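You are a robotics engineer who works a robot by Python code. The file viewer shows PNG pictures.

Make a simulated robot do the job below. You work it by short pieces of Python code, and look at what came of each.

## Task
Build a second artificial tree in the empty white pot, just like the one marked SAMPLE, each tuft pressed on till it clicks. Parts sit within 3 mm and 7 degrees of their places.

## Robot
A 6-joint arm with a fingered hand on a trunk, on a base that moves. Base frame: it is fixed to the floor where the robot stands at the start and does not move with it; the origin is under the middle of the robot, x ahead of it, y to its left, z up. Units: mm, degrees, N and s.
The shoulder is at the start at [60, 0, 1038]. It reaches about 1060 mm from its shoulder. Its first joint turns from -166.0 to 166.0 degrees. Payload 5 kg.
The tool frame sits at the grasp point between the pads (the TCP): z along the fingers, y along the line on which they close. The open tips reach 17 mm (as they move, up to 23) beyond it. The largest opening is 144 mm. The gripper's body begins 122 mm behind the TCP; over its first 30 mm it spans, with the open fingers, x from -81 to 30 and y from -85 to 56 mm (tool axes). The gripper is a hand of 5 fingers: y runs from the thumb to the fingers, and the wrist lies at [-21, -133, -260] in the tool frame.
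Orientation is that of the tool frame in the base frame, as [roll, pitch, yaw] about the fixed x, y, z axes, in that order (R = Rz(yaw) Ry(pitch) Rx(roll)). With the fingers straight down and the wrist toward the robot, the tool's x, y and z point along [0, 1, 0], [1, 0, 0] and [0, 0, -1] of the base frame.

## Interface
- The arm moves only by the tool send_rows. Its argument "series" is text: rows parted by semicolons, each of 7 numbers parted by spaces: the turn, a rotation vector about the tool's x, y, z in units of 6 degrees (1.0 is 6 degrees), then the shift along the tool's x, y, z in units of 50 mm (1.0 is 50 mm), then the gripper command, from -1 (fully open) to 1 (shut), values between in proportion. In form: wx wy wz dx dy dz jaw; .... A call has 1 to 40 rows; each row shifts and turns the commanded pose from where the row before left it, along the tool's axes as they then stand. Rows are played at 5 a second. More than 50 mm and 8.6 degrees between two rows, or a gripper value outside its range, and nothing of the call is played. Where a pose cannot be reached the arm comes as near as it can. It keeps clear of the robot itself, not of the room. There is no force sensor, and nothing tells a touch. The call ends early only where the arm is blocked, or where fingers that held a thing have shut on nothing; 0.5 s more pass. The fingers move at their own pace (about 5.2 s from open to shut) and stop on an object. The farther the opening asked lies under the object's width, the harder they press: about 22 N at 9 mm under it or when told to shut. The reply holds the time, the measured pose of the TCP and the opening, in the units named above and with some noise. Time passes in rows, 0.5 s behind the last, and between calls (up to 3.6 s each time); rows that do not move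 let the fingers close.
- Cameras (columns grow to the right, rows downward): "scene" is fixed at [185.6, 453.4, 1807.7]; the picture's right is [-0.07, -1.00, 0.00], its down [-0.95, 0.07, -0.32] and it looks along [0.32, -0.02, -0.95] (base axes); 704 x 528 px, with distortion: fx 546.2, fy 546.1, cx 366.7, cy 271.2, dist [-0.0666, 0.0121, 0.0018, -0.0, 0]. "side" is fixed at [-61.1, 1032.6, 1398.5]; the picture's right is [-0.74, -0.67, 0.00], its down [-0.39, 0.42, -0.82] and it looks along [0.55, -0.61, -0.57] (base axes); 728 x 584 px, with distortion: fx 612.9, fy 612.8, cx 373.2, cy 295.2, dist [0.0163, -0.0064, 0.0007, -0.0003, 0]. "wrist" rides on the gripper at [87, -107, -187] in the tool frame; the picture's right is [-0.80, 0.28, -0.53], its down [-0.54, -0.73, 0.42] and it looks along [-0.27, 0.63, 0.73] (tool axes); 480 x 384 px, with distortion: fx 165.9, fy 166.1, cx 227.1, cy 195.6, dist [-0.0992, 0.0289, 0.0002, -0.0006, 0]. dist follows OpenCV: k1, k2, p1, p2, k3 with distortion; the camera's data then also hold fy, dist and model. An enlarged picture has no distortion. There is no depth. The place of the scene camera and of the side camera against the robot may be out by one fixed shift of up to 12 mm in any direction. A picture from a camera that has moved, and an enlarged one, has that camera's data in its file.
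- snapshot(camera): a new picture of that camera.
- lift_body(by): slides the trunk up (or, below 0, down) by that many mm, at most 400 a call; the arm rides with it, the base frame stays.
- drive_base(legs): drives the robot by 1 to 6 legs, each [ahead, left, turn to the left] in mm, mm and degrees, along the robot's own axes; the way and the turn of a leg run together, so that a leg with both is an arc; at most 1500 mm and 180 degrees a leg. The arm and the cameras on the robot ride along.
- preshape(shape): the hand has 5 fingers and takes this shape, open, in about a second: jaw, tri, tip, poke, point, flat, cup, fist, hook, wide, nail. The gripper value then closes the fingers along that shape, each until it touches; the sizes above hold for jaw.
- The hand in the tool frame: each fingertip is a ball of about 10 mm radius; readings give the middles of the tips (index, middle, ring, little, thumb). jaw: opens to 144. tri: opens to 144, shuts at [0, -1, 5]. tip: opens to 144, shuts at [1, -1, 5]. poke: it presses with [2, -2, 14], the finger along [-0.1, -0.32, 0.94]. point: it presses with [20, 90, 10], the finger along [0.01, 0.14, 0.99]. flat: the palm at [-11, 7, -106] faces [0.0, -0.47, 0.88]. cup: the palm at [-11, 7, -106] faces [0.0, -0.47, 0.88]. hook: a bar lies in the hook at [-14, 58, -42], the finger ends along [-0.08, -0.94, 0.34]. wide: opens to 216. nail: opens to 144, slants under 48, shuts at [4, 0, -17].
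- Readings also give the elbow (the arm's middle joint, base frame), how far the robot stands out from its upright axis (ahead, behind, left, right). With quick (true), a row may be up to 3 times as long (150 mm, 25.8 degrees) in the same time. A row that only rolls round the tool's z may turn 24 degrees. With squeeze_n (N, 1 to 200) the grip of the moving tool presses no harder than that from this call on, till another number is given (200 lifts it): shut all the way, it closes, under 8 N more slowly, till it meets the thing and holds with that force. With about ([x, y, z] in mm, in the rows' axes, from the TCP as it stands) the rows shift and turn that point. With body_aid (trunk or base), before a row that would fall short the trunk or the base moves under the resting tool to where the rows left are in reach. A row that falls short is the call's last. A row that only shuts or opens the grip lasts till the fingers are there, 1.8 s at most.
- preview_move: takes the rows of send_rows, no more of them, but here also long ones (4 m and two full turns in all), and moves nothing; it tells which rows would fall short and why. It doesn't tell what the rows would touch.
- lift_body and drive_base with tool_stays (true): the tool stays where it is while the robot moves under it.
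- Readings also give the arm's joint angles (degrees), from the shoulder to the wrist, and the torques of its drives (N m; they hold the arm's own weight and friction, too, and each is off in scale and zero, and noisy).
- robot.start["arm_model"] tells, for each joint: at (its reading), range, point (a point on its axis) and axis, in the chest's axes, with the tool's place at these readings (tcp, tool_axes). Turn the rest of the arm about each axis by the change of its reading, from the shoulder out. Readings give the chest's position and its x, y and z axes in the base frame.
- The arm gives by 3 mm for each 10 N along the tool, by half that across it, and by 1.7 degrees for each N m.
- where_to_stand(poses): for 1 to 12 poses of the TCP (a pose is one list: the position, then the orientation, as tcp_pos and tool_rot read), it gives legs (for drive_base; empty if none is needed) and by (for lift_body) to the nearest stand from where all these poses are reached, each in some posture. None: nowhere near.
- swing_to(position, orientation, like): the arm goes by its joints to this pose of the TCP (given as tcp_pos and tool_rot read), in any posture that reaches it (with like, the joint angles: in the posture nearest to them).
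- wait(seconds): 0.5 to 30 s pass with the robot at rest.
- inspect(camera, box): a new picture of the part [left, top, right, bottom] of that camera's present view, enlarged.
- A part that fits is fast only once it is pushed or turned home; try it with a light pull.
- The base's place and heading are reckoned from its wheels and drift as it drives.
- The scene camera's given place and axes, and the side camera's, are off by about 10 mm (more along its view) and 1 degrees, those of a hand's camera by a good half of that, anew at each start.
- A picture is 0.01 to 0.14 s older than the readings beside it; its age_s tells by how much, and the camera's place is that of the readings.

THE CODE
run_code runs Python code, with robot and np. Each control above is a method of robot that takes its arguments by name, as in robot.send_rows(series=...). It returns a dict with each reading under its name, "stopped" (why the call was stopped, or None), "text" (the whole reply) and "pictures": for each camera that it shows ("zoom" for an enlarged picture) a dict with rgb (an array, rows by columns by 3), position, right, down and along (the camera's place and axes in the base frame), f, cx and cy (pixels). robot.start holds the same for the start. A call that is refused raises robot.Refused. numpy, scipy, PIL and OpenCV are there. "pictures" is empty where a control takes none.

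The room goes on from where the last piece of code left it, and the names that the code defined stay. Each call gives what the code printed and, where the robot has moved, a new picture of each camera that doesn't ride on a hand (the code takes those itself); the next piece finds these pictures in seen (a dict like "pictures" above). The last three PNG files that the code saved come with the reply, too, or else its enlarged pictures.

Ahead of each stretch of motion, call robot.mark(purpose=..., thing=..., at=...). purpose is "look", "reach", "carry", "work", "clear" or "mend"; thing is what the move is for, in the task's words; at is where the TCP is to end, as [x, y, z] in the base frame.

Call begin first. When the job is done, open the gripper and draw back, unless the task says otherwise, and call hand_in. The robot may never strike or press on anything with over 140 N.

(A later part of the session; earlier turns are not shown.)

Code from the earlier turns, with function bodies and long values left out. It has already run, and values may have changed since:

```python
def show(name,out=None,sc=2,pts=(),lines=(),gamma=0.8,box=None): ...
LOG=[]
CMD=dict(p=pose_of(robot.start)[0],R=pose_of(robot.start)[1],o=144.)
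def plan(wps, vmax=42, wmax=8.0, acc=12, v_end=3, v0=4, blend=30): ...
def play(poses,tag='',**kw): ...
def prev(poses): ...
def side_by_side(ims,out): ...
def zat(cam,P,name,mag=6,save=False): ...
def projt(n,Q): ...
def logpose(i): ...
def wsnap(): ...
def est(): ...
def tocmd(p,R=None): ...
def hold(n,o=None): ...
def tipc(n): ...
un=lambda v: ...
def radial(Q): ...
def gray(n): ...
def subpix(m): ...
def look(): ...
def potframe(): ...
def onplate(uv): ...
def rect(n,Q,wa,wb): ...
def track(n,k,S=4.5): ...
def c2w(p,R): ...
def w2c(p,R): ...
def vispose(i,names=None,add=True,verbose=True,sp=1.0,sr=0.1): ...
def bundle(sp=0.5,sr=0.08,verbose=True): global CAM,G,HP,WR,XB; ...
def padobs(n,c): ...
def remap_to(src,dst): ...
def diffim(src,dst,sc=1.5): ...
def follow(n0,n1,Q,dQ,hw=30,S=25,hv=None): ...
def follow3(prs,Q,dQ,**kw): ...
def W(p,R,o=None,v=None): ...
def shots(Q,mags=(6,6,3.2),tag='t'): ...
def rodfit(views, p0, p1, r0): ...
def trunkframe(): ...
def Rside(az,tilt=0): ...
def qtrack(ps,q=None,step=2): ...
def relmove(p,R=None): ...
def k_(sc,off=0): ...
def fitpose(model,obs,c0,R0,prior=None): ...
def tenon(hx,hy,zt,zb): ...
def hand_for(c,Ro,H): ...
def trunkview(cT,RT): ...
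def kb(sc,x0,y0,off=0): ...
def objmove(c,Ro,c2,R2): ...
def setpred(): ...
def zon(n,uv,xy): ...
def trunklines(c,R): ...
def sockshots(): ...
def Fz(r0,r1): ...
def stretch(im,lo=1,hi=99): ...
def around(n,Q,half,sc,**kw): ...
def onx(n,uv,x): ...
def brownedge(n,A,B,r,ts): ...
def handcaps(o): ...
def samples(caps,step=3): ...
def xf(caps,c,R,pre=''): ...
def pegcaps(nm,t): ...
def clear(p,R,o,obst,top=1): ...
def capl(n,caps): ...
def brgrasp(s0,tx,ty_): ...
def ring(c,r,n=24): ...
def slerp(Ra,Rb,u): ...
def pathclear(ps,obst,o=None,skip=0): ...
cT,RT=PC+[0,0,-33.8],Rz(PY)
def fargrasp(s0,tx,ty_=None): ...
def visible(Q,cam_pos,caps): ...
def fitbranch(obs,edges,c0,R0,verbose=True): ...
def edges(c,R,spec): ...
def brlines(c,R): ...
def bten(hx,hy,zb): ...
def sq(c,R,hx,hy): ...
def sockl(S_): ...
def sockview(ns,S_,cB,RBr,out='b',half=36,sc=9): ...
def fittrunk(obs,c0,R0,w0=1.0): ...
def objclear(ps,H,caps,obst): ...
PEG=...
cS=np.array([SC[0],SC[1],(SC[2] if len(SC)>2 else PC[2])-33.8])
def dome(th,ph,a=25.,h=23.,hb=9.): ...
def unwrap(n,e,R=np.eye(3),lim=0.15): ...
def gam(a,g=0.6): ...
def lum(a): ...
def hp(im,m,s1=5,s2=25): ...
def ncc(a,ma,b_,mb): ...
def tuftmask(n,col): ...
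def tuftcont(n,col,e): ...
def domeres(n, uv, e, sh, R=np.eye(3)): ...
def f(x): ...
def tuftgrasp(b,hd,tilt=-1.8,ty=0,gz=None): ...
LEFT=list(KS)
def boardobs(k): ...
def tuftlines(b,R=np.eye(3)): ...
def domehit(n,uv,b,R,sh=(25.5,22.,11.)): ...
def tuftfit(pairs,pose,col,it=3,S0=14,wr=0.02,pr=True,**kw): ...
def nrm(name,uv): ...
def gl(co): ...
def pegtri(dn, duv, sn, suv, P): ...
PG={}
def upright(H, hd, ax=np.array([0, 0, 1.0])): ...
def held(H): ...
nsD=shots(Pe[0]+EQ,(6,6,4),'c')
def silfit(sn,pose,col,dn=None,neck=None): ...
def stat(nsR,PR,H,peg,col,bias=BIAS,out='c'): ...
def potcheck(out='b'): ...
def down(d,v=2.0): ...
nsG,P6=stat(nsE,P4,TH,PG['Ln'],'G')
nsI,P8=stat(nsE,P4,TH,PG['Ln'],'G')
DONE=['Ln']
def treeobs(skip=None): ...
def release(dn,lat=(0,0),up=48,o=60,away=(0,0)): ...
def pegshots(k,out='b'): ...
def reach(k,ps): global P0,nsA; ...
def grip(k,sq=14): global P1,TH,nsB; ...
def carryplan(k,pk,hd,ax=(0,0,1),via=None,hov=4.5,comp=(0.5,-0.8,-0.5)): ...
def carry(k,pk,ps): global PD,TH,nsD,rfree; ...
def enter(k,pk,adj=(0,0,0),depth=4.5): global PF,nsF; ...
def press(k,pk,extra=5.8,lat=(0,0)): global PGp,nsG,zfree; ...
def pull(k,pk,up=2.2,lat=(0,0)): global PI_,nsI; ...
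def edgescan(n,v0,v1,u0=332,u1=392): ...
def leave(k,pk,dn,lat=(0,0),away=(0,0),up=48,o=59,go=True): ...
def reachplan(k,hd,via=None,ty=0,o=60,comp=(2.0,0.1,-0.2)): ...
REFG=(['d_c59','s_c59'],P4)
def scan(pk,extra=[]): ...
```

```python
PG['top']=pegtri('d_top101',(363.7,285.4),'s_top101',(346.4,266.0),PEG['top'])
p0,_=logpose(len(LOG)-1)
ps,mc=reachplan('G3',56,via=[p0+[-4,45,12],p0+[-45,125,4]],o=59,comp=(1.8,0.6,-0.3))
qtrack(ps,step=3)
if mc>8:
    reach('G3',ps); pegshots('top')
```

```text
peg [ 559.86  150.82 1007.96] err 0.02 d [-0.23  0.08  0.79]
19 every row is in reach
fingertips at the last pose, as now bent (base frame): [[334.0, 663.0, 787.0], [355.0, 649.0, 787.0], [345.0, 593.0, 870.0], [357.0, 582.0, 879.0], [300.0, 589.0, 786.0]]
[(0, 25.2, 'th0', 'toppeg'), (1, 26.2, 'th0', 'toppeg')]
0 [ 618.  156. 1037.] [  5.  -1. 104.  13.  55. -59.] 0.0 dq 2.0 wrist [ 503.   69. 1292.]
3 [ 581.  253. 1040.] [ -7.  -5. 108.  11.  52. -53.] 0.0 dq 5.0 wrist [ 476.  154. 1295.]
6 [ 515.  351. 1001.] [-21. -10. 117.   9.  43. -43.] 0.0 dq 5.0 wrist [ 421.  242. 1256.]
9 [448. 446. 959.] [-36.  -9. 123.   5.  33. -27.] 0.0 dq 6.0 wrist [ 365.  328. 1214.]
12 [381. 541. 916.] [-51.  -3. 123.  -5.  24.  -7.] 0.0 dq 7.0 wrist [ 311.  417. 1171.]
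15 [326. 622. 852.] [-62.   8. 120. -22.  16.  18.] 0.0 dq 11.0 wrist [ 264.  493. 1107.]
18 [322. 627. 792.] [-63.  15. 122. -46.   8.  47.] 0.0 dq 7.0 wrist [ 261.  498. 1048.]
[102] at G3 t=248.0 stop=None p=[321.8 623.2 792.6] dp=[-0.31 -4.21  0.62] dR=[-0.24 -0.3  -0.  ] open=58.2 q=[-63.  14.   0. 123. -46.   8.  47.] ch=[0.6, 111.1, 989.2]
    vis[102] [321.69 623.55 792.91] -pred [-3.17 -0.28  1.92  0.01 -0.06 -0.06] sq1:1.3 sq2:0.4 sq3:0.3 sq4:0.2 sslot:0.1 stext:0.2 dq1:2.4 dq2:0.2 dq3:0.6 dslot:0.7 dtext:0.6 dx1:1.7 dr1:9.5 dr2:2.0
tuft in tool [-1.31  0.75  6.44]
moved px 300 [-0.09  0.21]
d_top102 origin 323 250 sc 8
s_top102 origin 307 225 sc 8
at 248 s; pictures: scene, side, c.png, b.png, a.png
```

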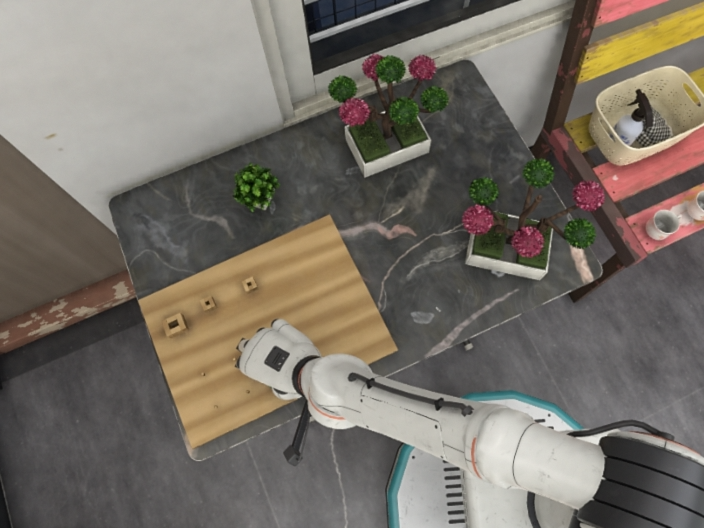

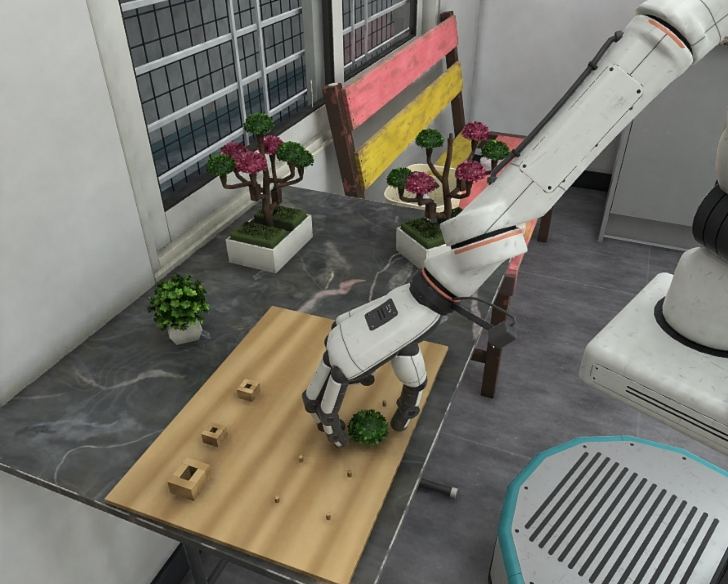

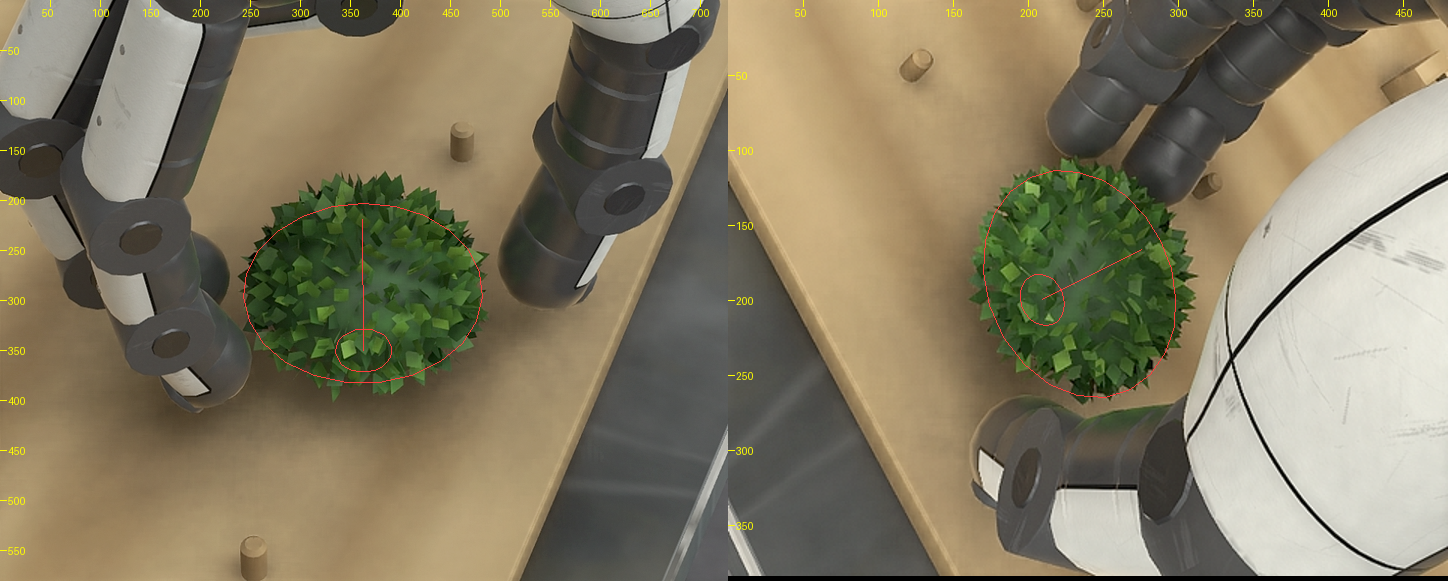

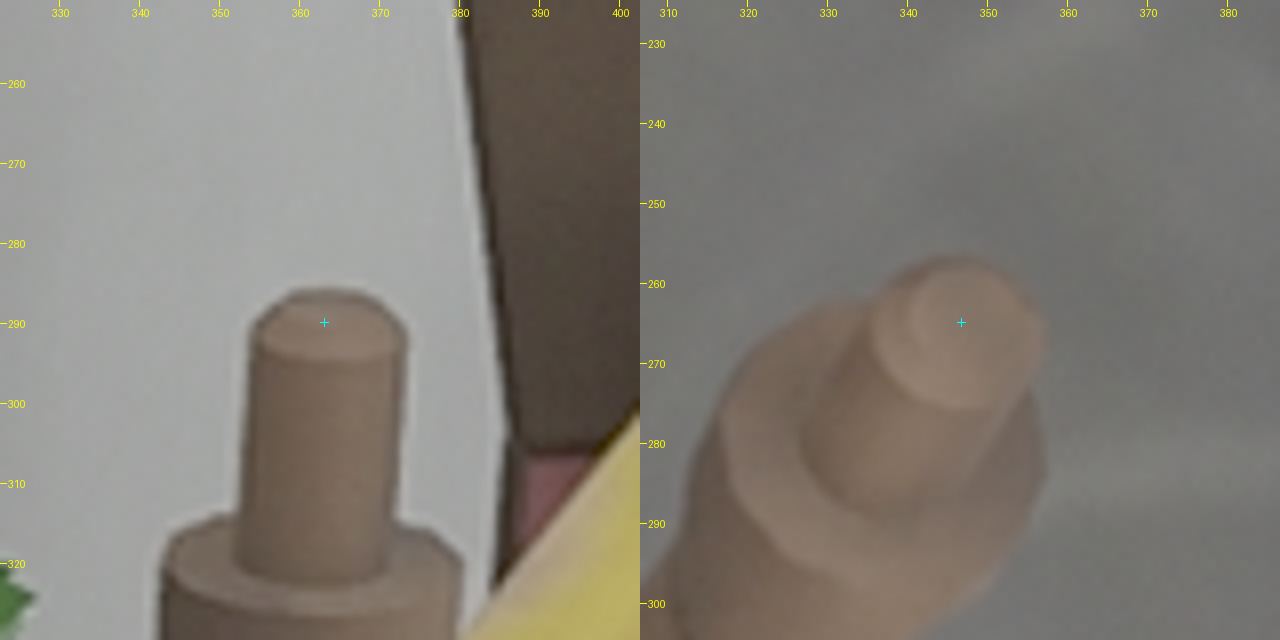

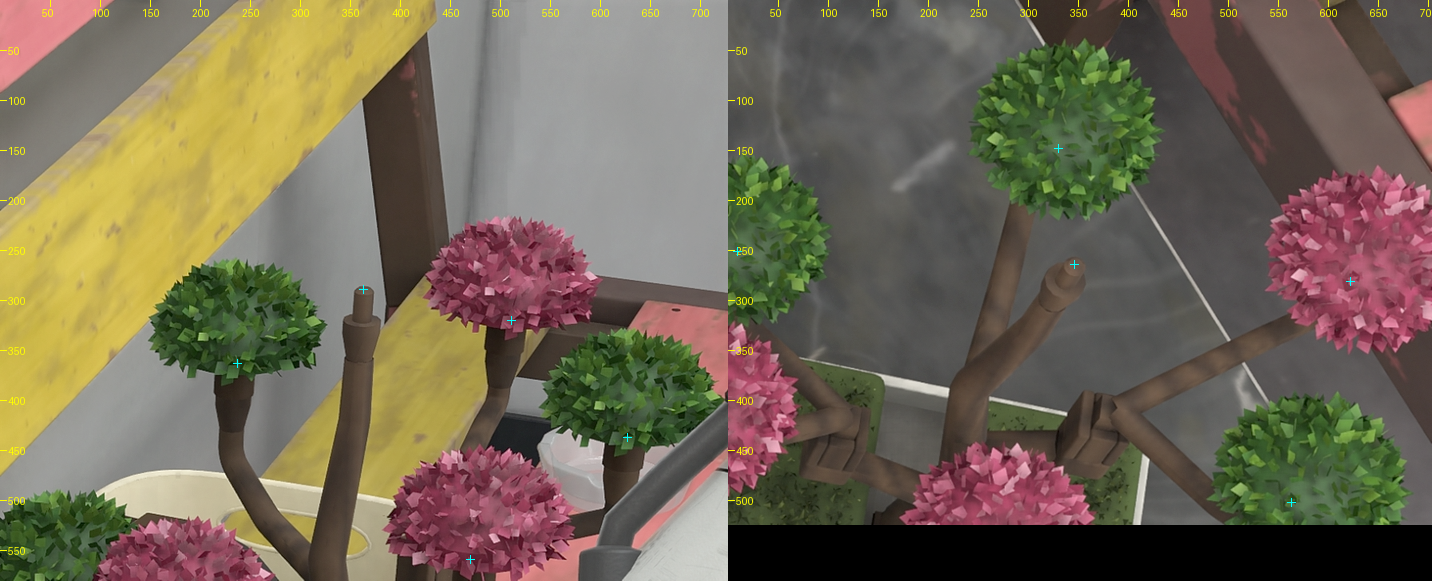

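```python
grip('G3')
ps=carryplan('G3','top',42,(0,0,1),via=[[-32,70,32],[0,0,28]],comp=(1.0,0.2,-0.8))
```

```text
[103] grip G3 t=249.7 stop=None p=[322.9 622.6 790.1] dp=[-0.57 -4.49 -0.26] dR=[-0.4  -0.19 -0.  ] open=47.3 q=[-63.  14.   0. 123. -47.   7.  48.] ch=[0.6, 111.1, 989.1]
    vis[103] [323.31 622.34 790.01] -pred [-2.92 -1.18  0.64  0.03 -0.1  -0.08] sq1:1.4 sq2:0.5 sq3:0.5 sq4:0.4 sslot:0.3 stext:0.2 dq1:2.8 dq2:0.4 dq3:0.7 dslot:0.9 dtext:0.9 dx1:1.4 dr1:6.9 dr2:2.8
tuftfit n [311, 124] med 0.12 d foot [-0.04 -0.64  0.16] d eq [ 0.03 -0.46  0.16] rot [-0.53  0.23  0.08]
TH [ 0.41 -0.24 22.35]
21 every row is in reach
fingertips at the last pose, as now bent (base frame): [[574.0, 181.0, 1032.0], [590.0, 162.0, 1032.0], [570.0, 114.0, 1123.0], [581.0, 102.0, 1131.0], [532.0, 127.0, 1030.0]]
[(19, 33.7, 'th0', 'toppeg'), (20, 28.5, 'th0', 'toppeg')]
[(17, 40.9, 'tu3', 'toppeg'), (18, 27.5, 'neck', 'toppeg'), (19, 10.8, 'neck', 'toppeg'), (20, 2.3, 'neck', 'toppeg')]
at 250 s; pictures: scene, side, a.png
```

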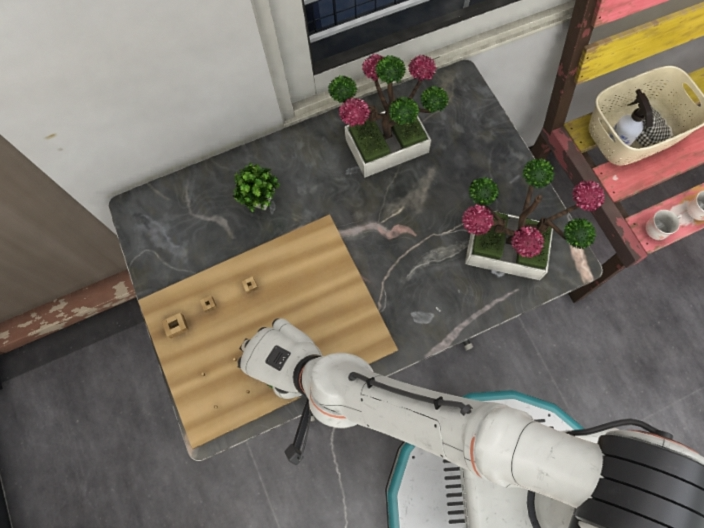

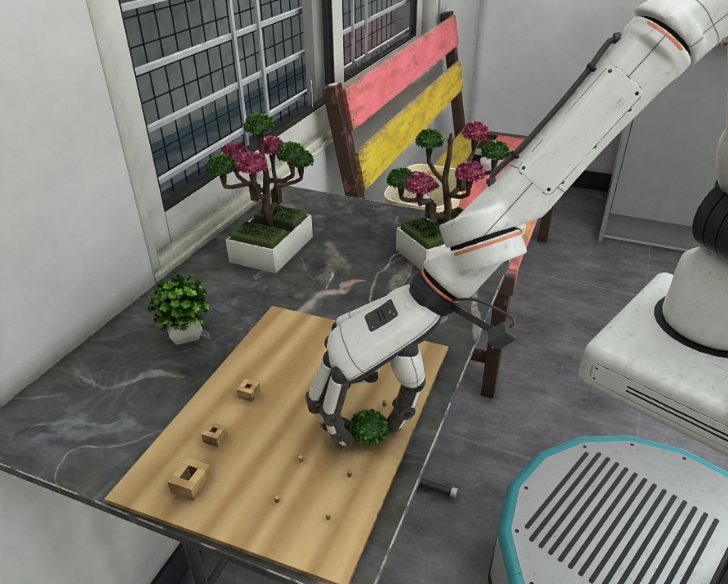

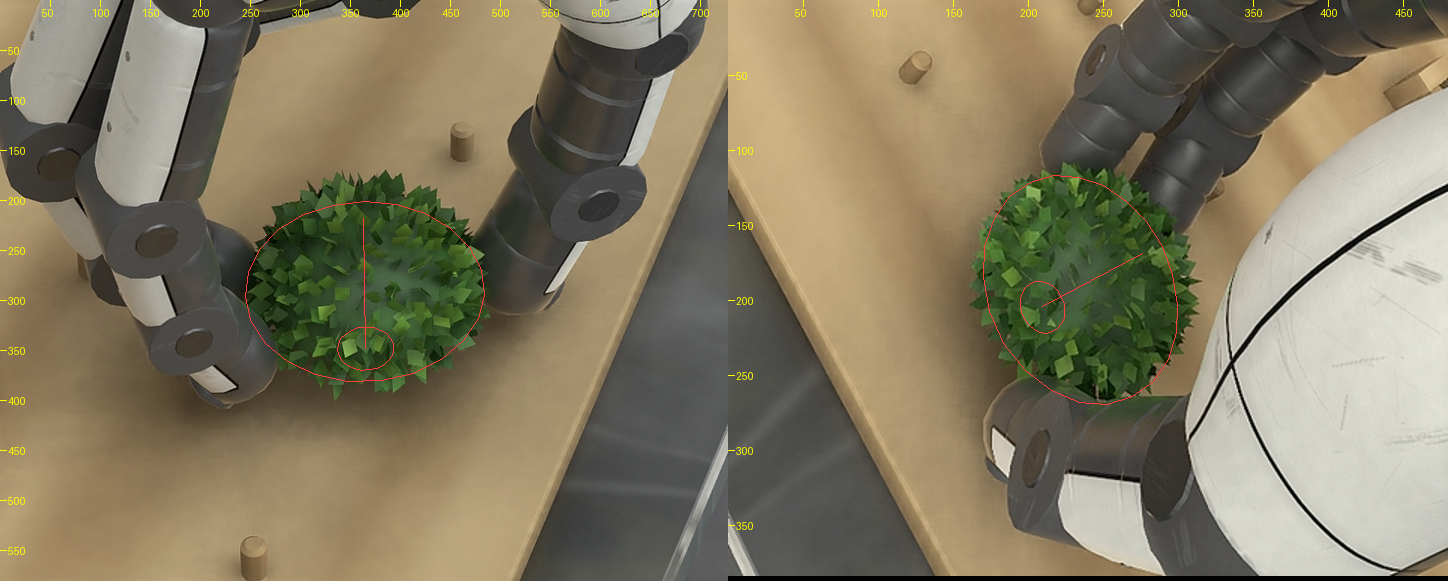

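```python
carry('G3','top',ps)
Px=tuftfit([(REFG[0][0],REFG[1],nsD[0]),(REFG[0][1],REFG[1],nsD[1])],PD,'G'); print(Px[0]-PG['top'])
```

```text
[104] G3 over peg t=255.1 stop=None p=[ 558.6  149.  1035.8] dp=[ 0.53 -4.5   1.6 ] dR=[ 0.05 -0.55  0.1 ] open=46.9 q=[ 10.  -6.   0. 109.  20.  66. -86.] ch=[1.2, 108.0, 988.3]
    vis[104] [ 558.86  148.16 1034.7 ] -pred [-1.76 -2.07  0.69  0.13 -0.17 -0.08] sq1:0.6 sq2:0.8 sq3:0.1 sq4:1.2 sslot:0.4 stext:0.6 dx1:1.2 dr2:0.3
tuftfit n [124] med 0.09 d foot [-0.18  0.39  0.11] d eq [-0.19  0.14  0.11] rot [ 0.73 -0.04  0.5 ]
foot-peg [-0.86 -1.43  4.51] axis [-0.   -0.02  1.  ]
neck pred 358.0783852447173 359.6974336171869 peg pred [351.88 367.48]
d_c104 origin 307 322 sc 7
d_c104 origin 307 322 sc 7
tuftfit n [122, 220] med 0.24 d foot [ 0.88 -0.08 -0.11] d eq [ 0.89  0.08 -0.11] rot [-0.45  0.03 -0.38]
[ 0.02 -1.5   4.4 ]
at 255 s; pictures: scene, side, a.png, c.png
```

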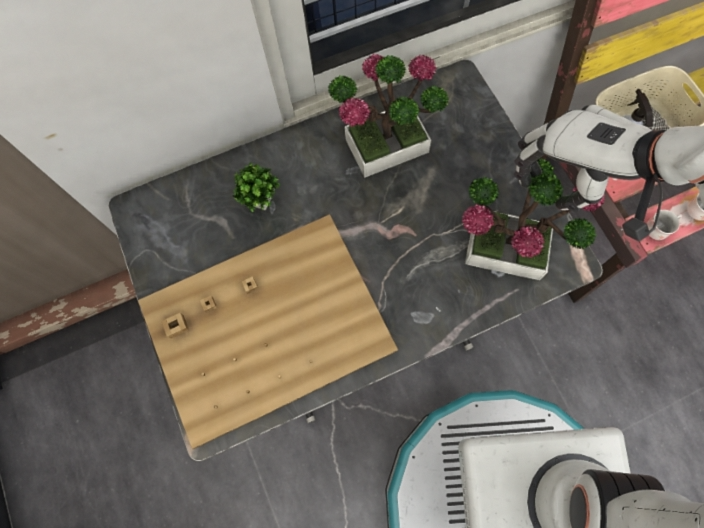

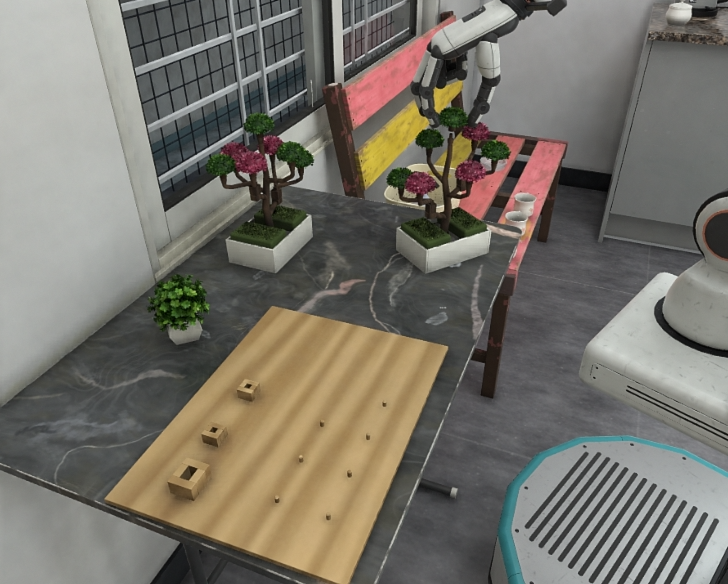

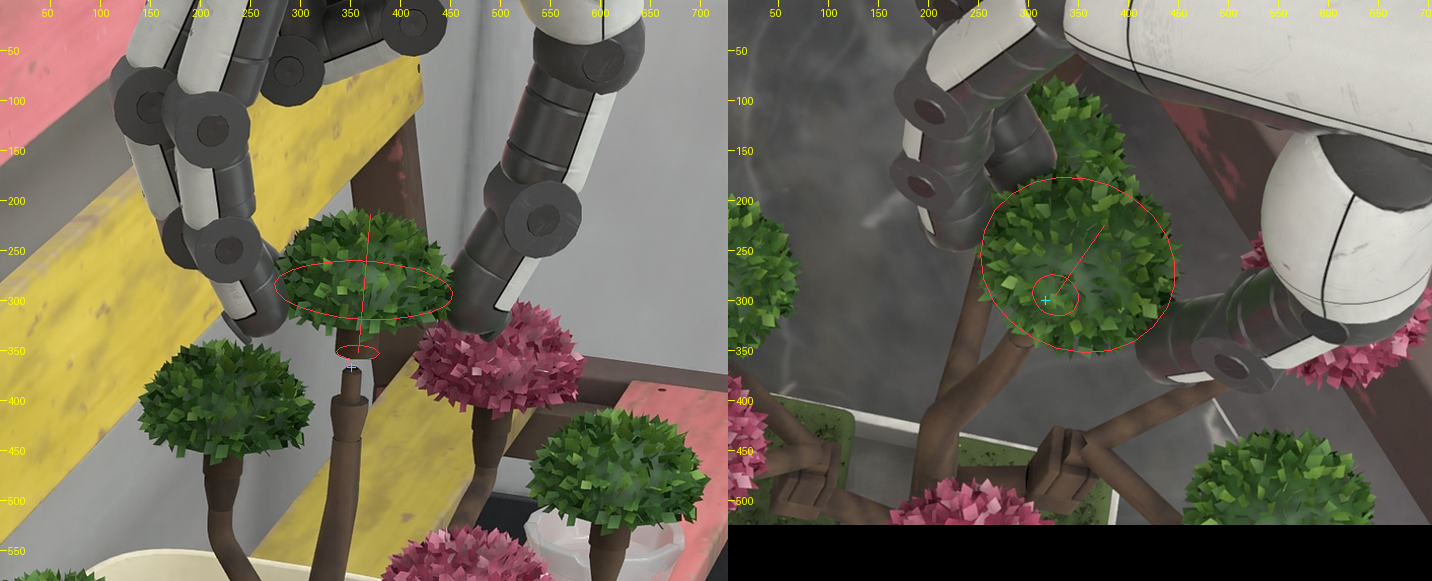

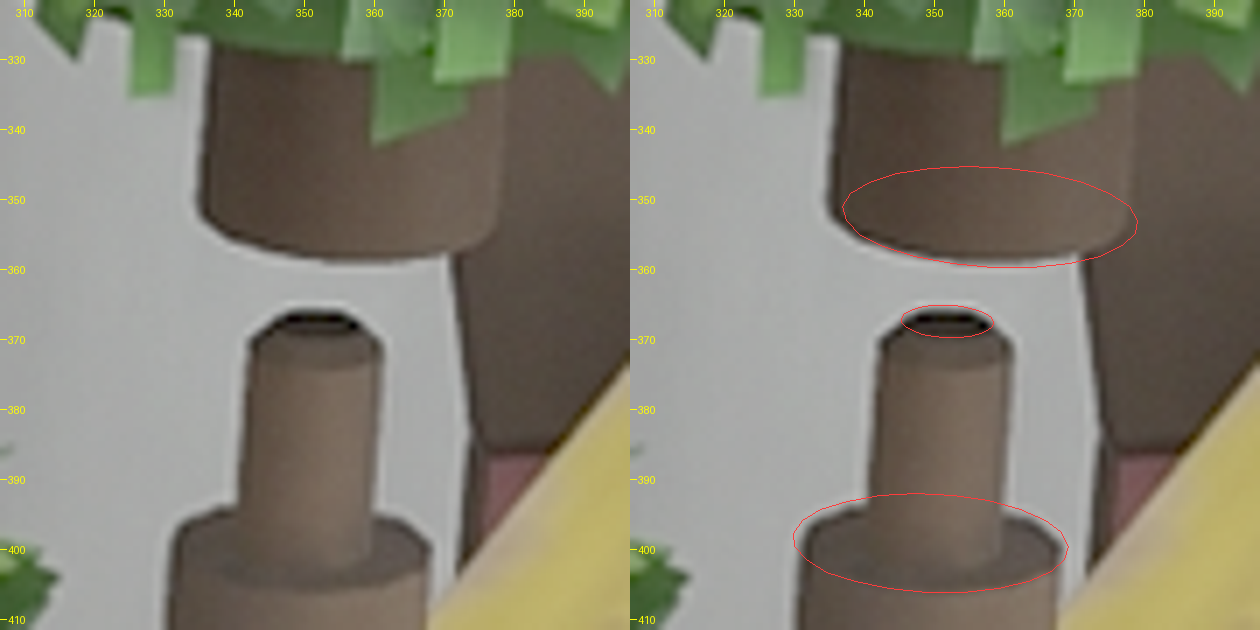

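```python
enter('G3','top',(0.9,0.35,-0.1))
```

```text
[105] G3 enter t=256.6 stop=None p=[ 558.3  150.  1026.2] dp=[ 0.26 -4.65  0.9 ] dR=[ 0.06 -0.41  0.1 ] open=46.9 q=[ 10.  -6.   0. 110.  20.  65. -86.] ch=[1.3, 108.0, 988.3]
    vis[105] [ 558.7   150.03 1026.49] -pred [-1.89 -1.34  1.39  0.11 -0.17 -0.06] sq1:0.4 sq2:0.8 sq3:0.0 sq4:1.2 sslot:0.3 stext:0.6 dx1:1.2 dr2:0.4
F [-0.07  0.32 -0.33]
hand says [-1.02  0.44 -3.7 ]
tuftfit n [125, 213] med 0.08 d foot [-0.04  0.09  0.06] d eq [-0.05  0.11  0.06] rot [-0.04 -0.04 -0.02]
tuft foot [-1.06  0.53 -3.64] axis [-0.   -0.01  1.  ]
d_c105 origin 311 312 sc 6
at 257 s; pictures: scene, side, c.png
```

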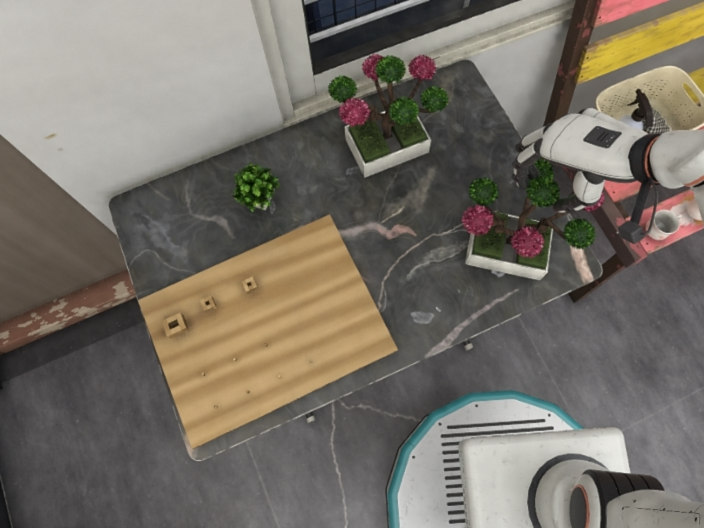

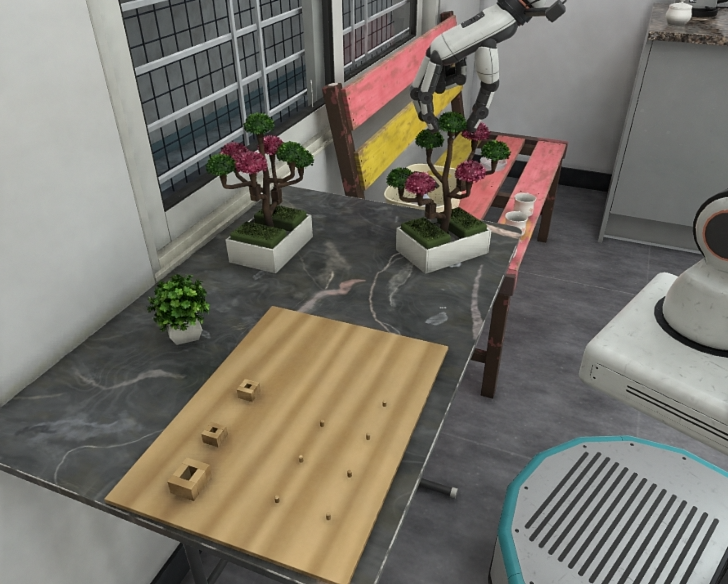

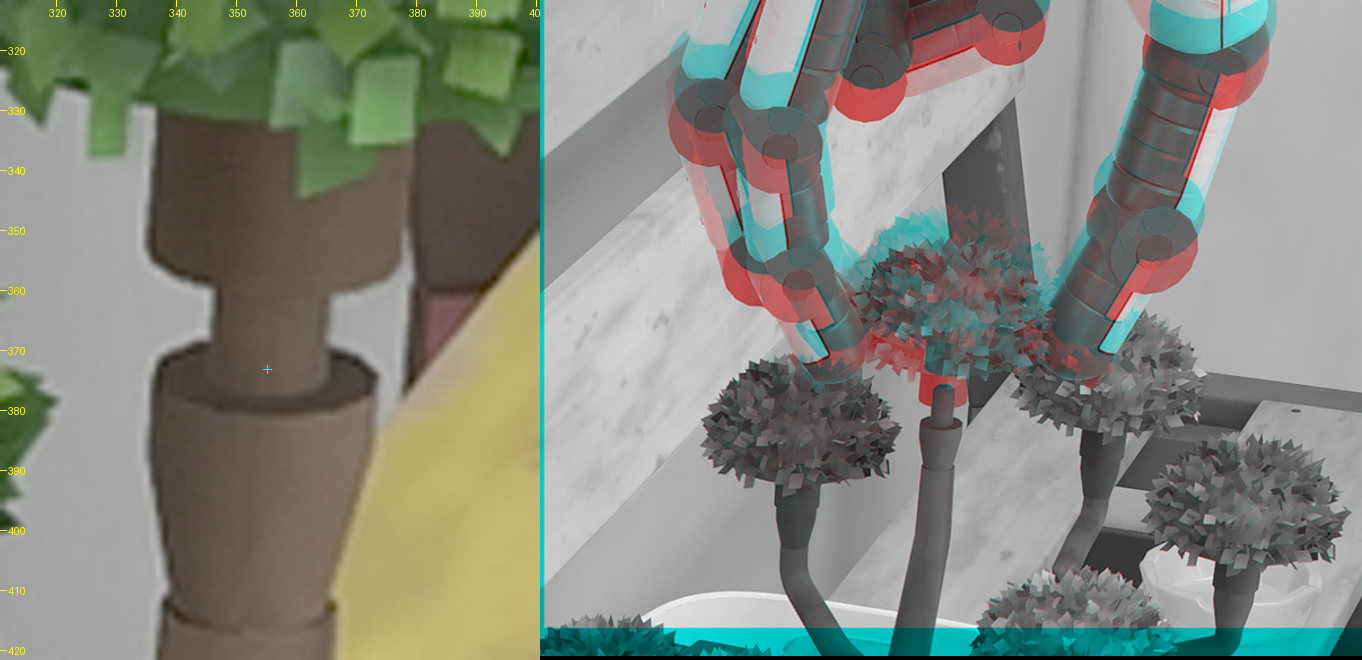

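```python
press('G3','top',extra=3.0,lat=(0.2,-0.3))
```

```text
[106] G3 press t=257.7 stop=None p=[ 559.   150.1 1019.5] dp=[ 0.76 -4.26  3.56] dR=[ 0.12 -0.48  0.1 ] open=47.0 q=[ 10.  -6.   0. 111.  21.  64. -87.] ch=[1.1, 108.0, 988.5]
    vis[106] [ 559.24  149.42 1019.36] -pred [-1.55 -1.65  3.63  0.1  -0.14 -0.05] sq1:0.5 sq2:0.9 sq3:0.0 sq4:1.2 sslot:0.3 stext:0.6 dx1:1.7 dr2:0.4
F [-0.21 -0.11  6.03]
hand says [ -0.49  -0.18 -10.82]
tuftfit n [127, 213] med 0.16 d foot [ 0.15 -0.03  0.77] d eq [0.17 0.24 0.78] rot [-0.8   0.06  0.11]
tuft foot [ -0.34  -0.21 -10.05] axis [-0. -0.  1.]
d_c106 origin 314 288 sc 6
at 258 s; pictures: scene, side, c.png, b.png
```

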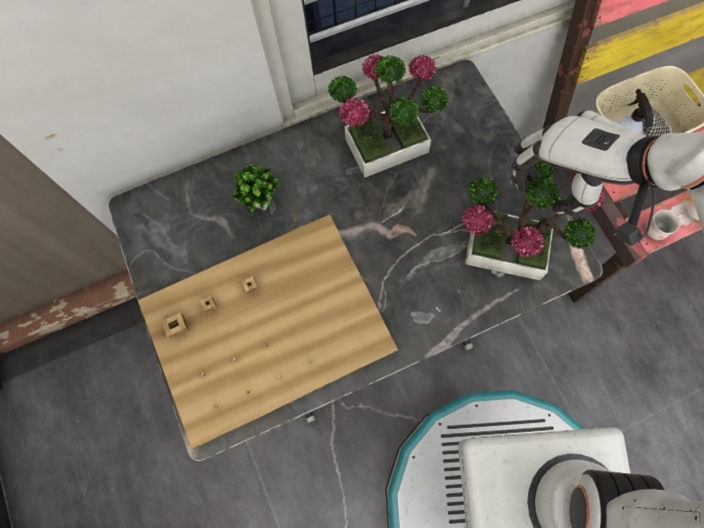

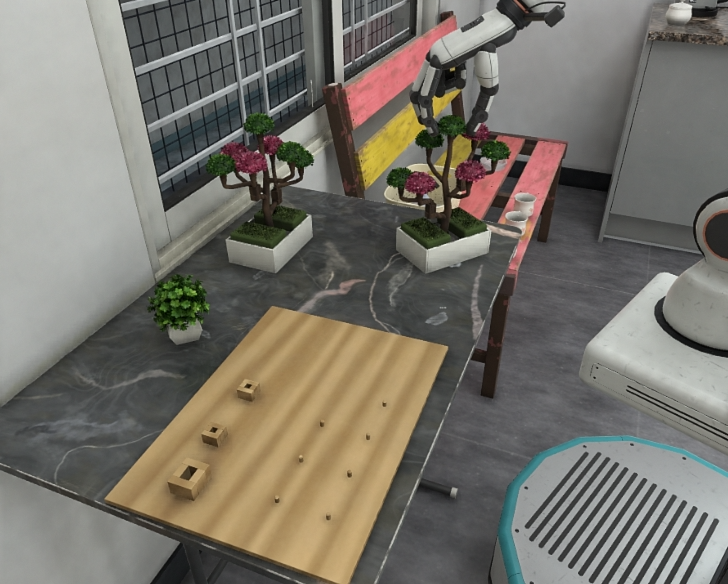

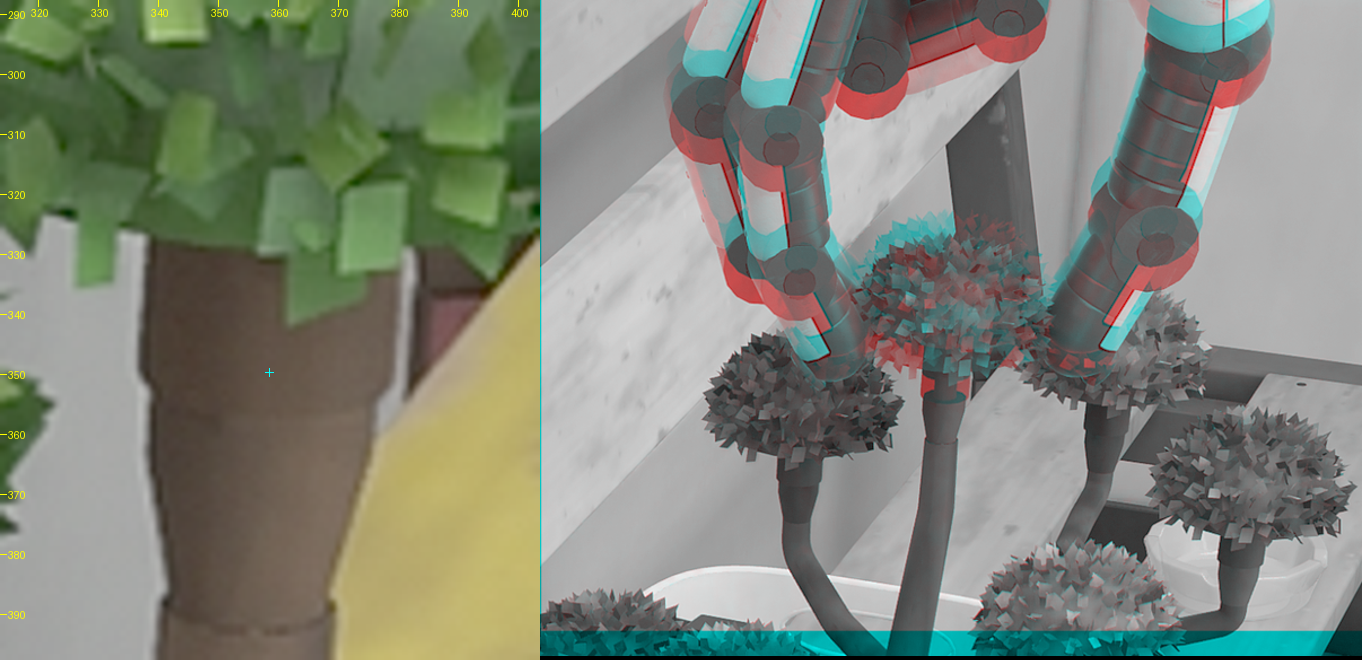

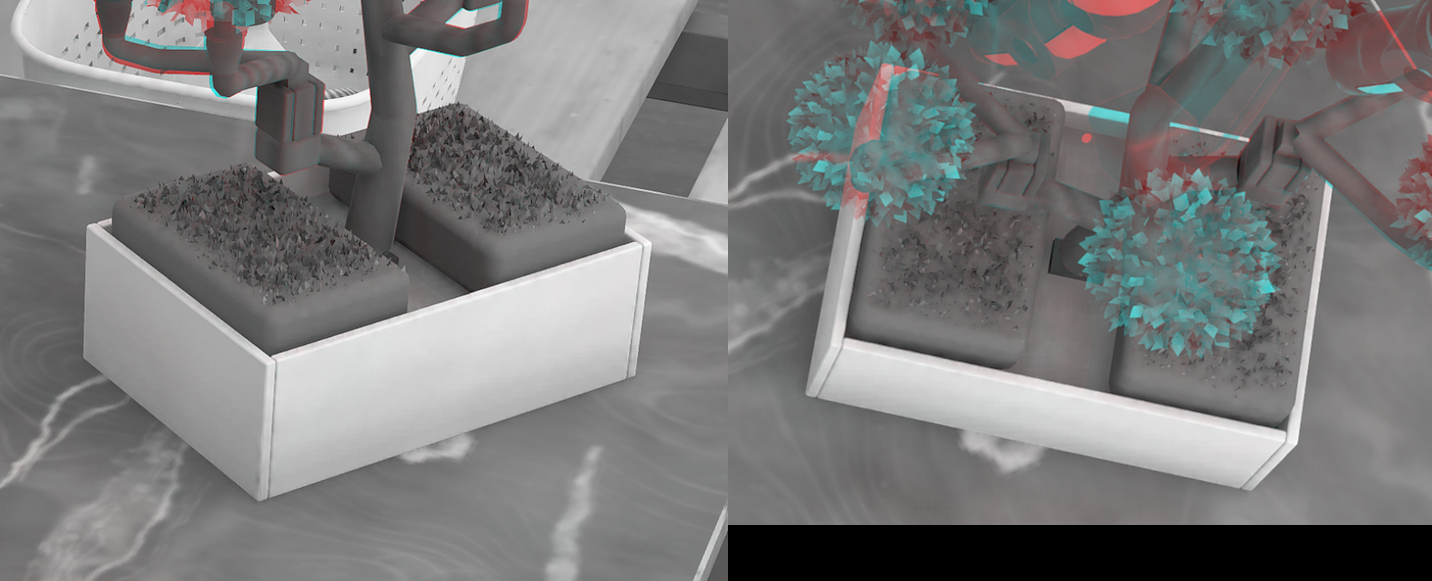

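```python
pull('G3','top',up=3.4)
side_by_side([show(n,False,sc=8,gamma=0.45,box=(328,325,388,380)) for n in [nsG[0],nsI[0]]],'a')
```

```text
[107] G3 pull t=258.8 stop=None p=[ 558.7  150.  1024.1] dp=[ 0.46 -4.36  1.76] dR=[-0.02 -0.47  0.1 ] open=46.8 q=[ 10.  -6.   0. 111.  21.  64. -87.] ch=[1.3, 108.0, 988.3]
    vis[107] [ 559.12  149.27 1023.1 ] -pred [-1.68 -1.8   0.97  0.11 -0.16 -0.05] sq1:0.4 sq2:0.8 sq3:0.2 sq4:1.1 sslot:0.3 stext:0.6 dx1:0.6 dr2:0.6
F [-0.16  0.   -1.06]
hand says [-0.61 -0.33 -7.09]
tuftfit n [126, 213] med 0.11 d foot [-0.02 -0.47 -0.1 ] d eq [-0.   -0.23 -0.1 ] rot [-0.69  0.04 -0.02]
tuft foot [-0.62 -0.79 -7.19] axis [-0. -0.  1.]
d_c107 origin 311 300 sc 6
at 259 s; pictures: scene, side, c.png, b.png, a.png
```

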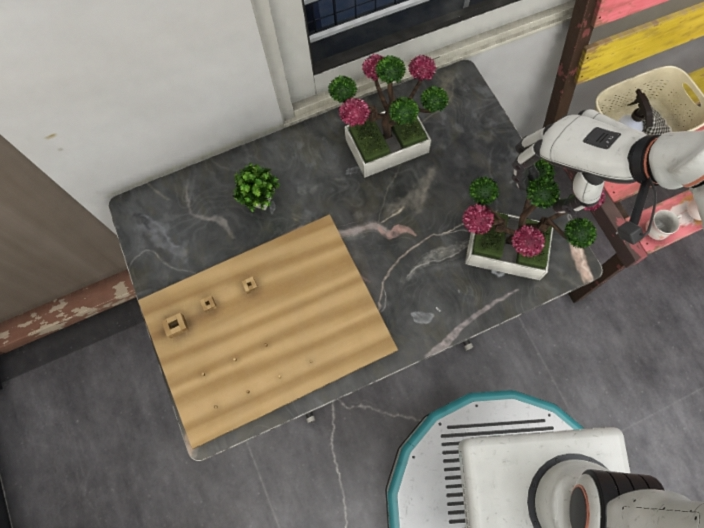

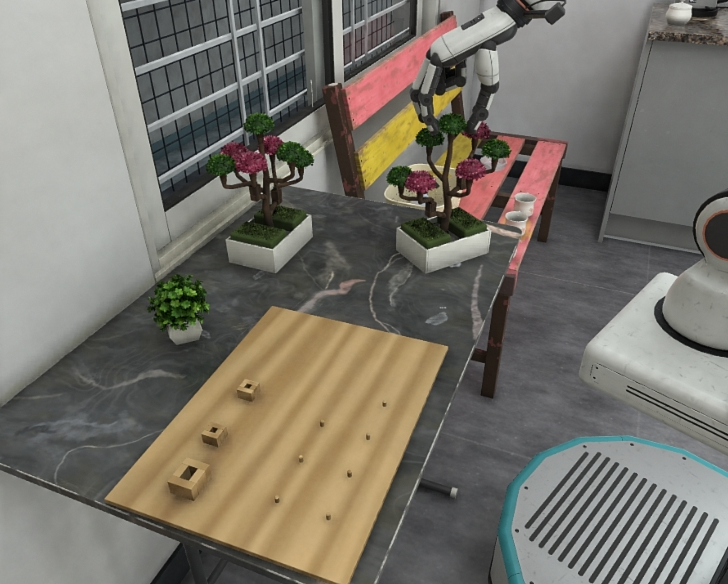

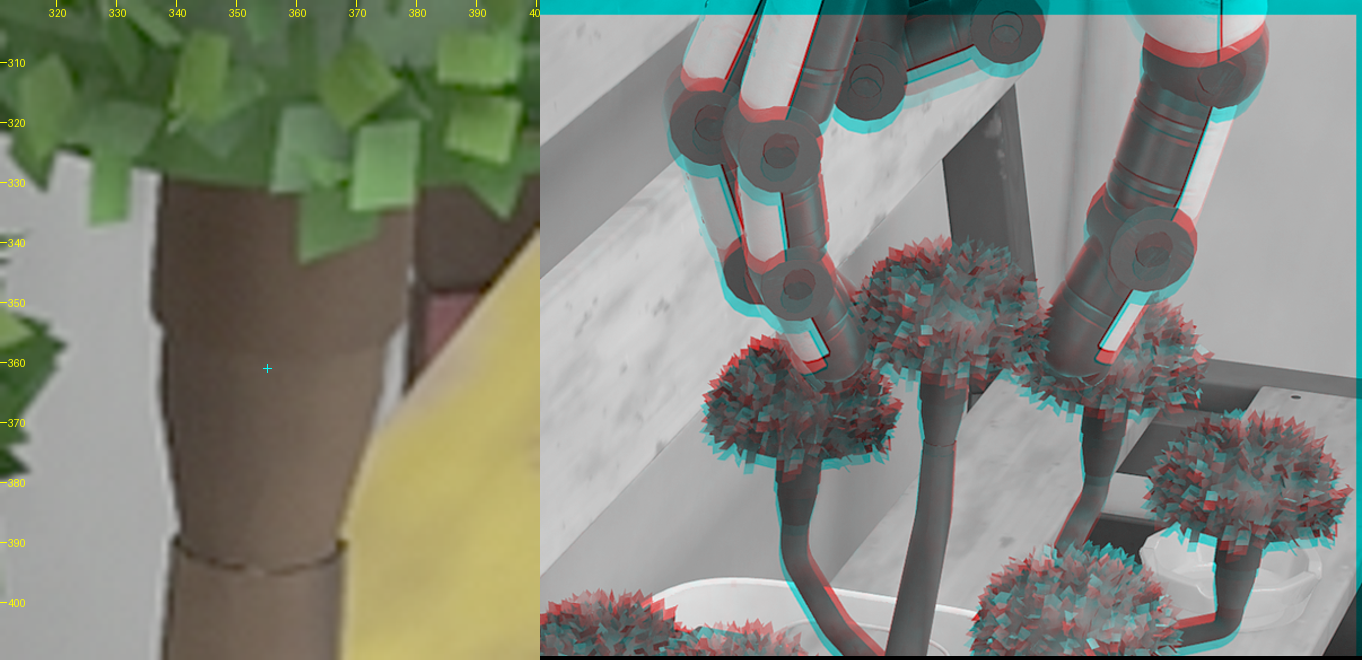

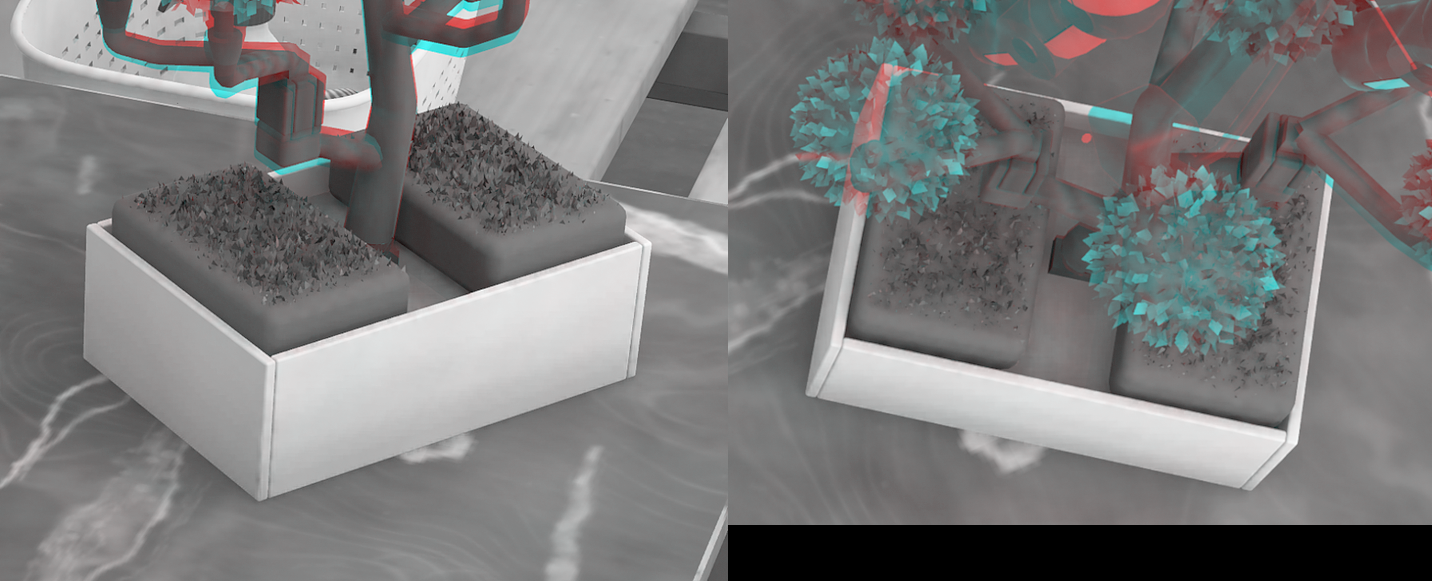

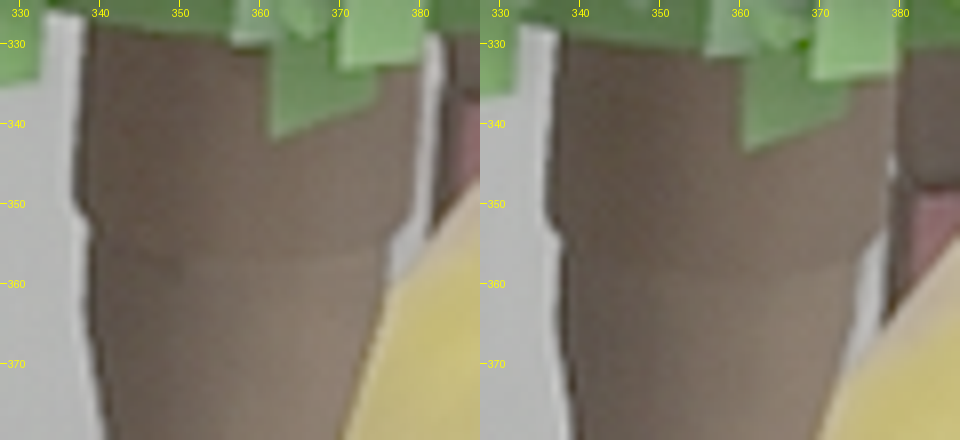

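```python
DONE.append('top'); LEFT.remove('G3')
ps=down([0,0.6,-4.8],2.5); p_,R_,_=ps[-1]; ps.append((p_.copy(),R_.copy(),60))
sv=dict(CMD); CMD.update(p=p_.copy(),R=R_.copy(),o=60)
ps+=plan([(p_+[0,0,62],None,80),(p_+[-30,-150,115],None,110)],v0=6,blend=20); CMD.update(sv)
prev(ps); pathclear([q for q in ps if q[2]>30],treeobs())
mc=min(clear(*c2w(a,b_),60,treeobs())[0] for a,b_,c_ in ps if c_>30); print(mc)
if mc>2:
    robot.mark(purpose='clear',thing='green tuft',at=[float(x) for x in ps[-1][0]])
    play(ps,'draw back')
    zat('side',cT+[0,0,150],'d_fin',mag=3.2); zat('scene',cT+[0,-10,150],'s_fin',mag=3.8)
    zat('side',cS+[0,0,150],'d_fins',mag=3.2); zat('scene',cS+[0,0,150],'s_fins',mag=3.8)
    side_by_side([show(n,False,sc=1.3) for n in ['d_fins','d_fin']],'a')
    side_by_side([show(n,False,sc=1.3) for n in ['s_fins','s_fin']],'b')
```

```text
12 every row is in reach
fingertips at the last pose, as now bent (base frame): [[543.0, 33.0, 1130.0], [560.0, 13.0, 1131.0], [543.0, -32.0, 1227.0], [553.0, -45.0, 1234.0], [502.0, -22.0, 1128.0]]
[(0, 4.0, 'th0', 'toptu1'), (1, 13.7, 'th0', 'toptu1'), (2, 20.0, 'th0', 'toptu1')]
3.8
[108] draw back t=262.4 stop=None p=[ 527.3    2.  1135. ] dp=[-0.94 -2.96  2.46] dR=[-0.09 -0.4   0.1 ] open=109.7 q=[  31.   -3.    0.   92.   10.   96. -105.] ch=[1.3, 107.6, 988.3]
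at 262 s; pictures: scene, side, a.png, b.png
```

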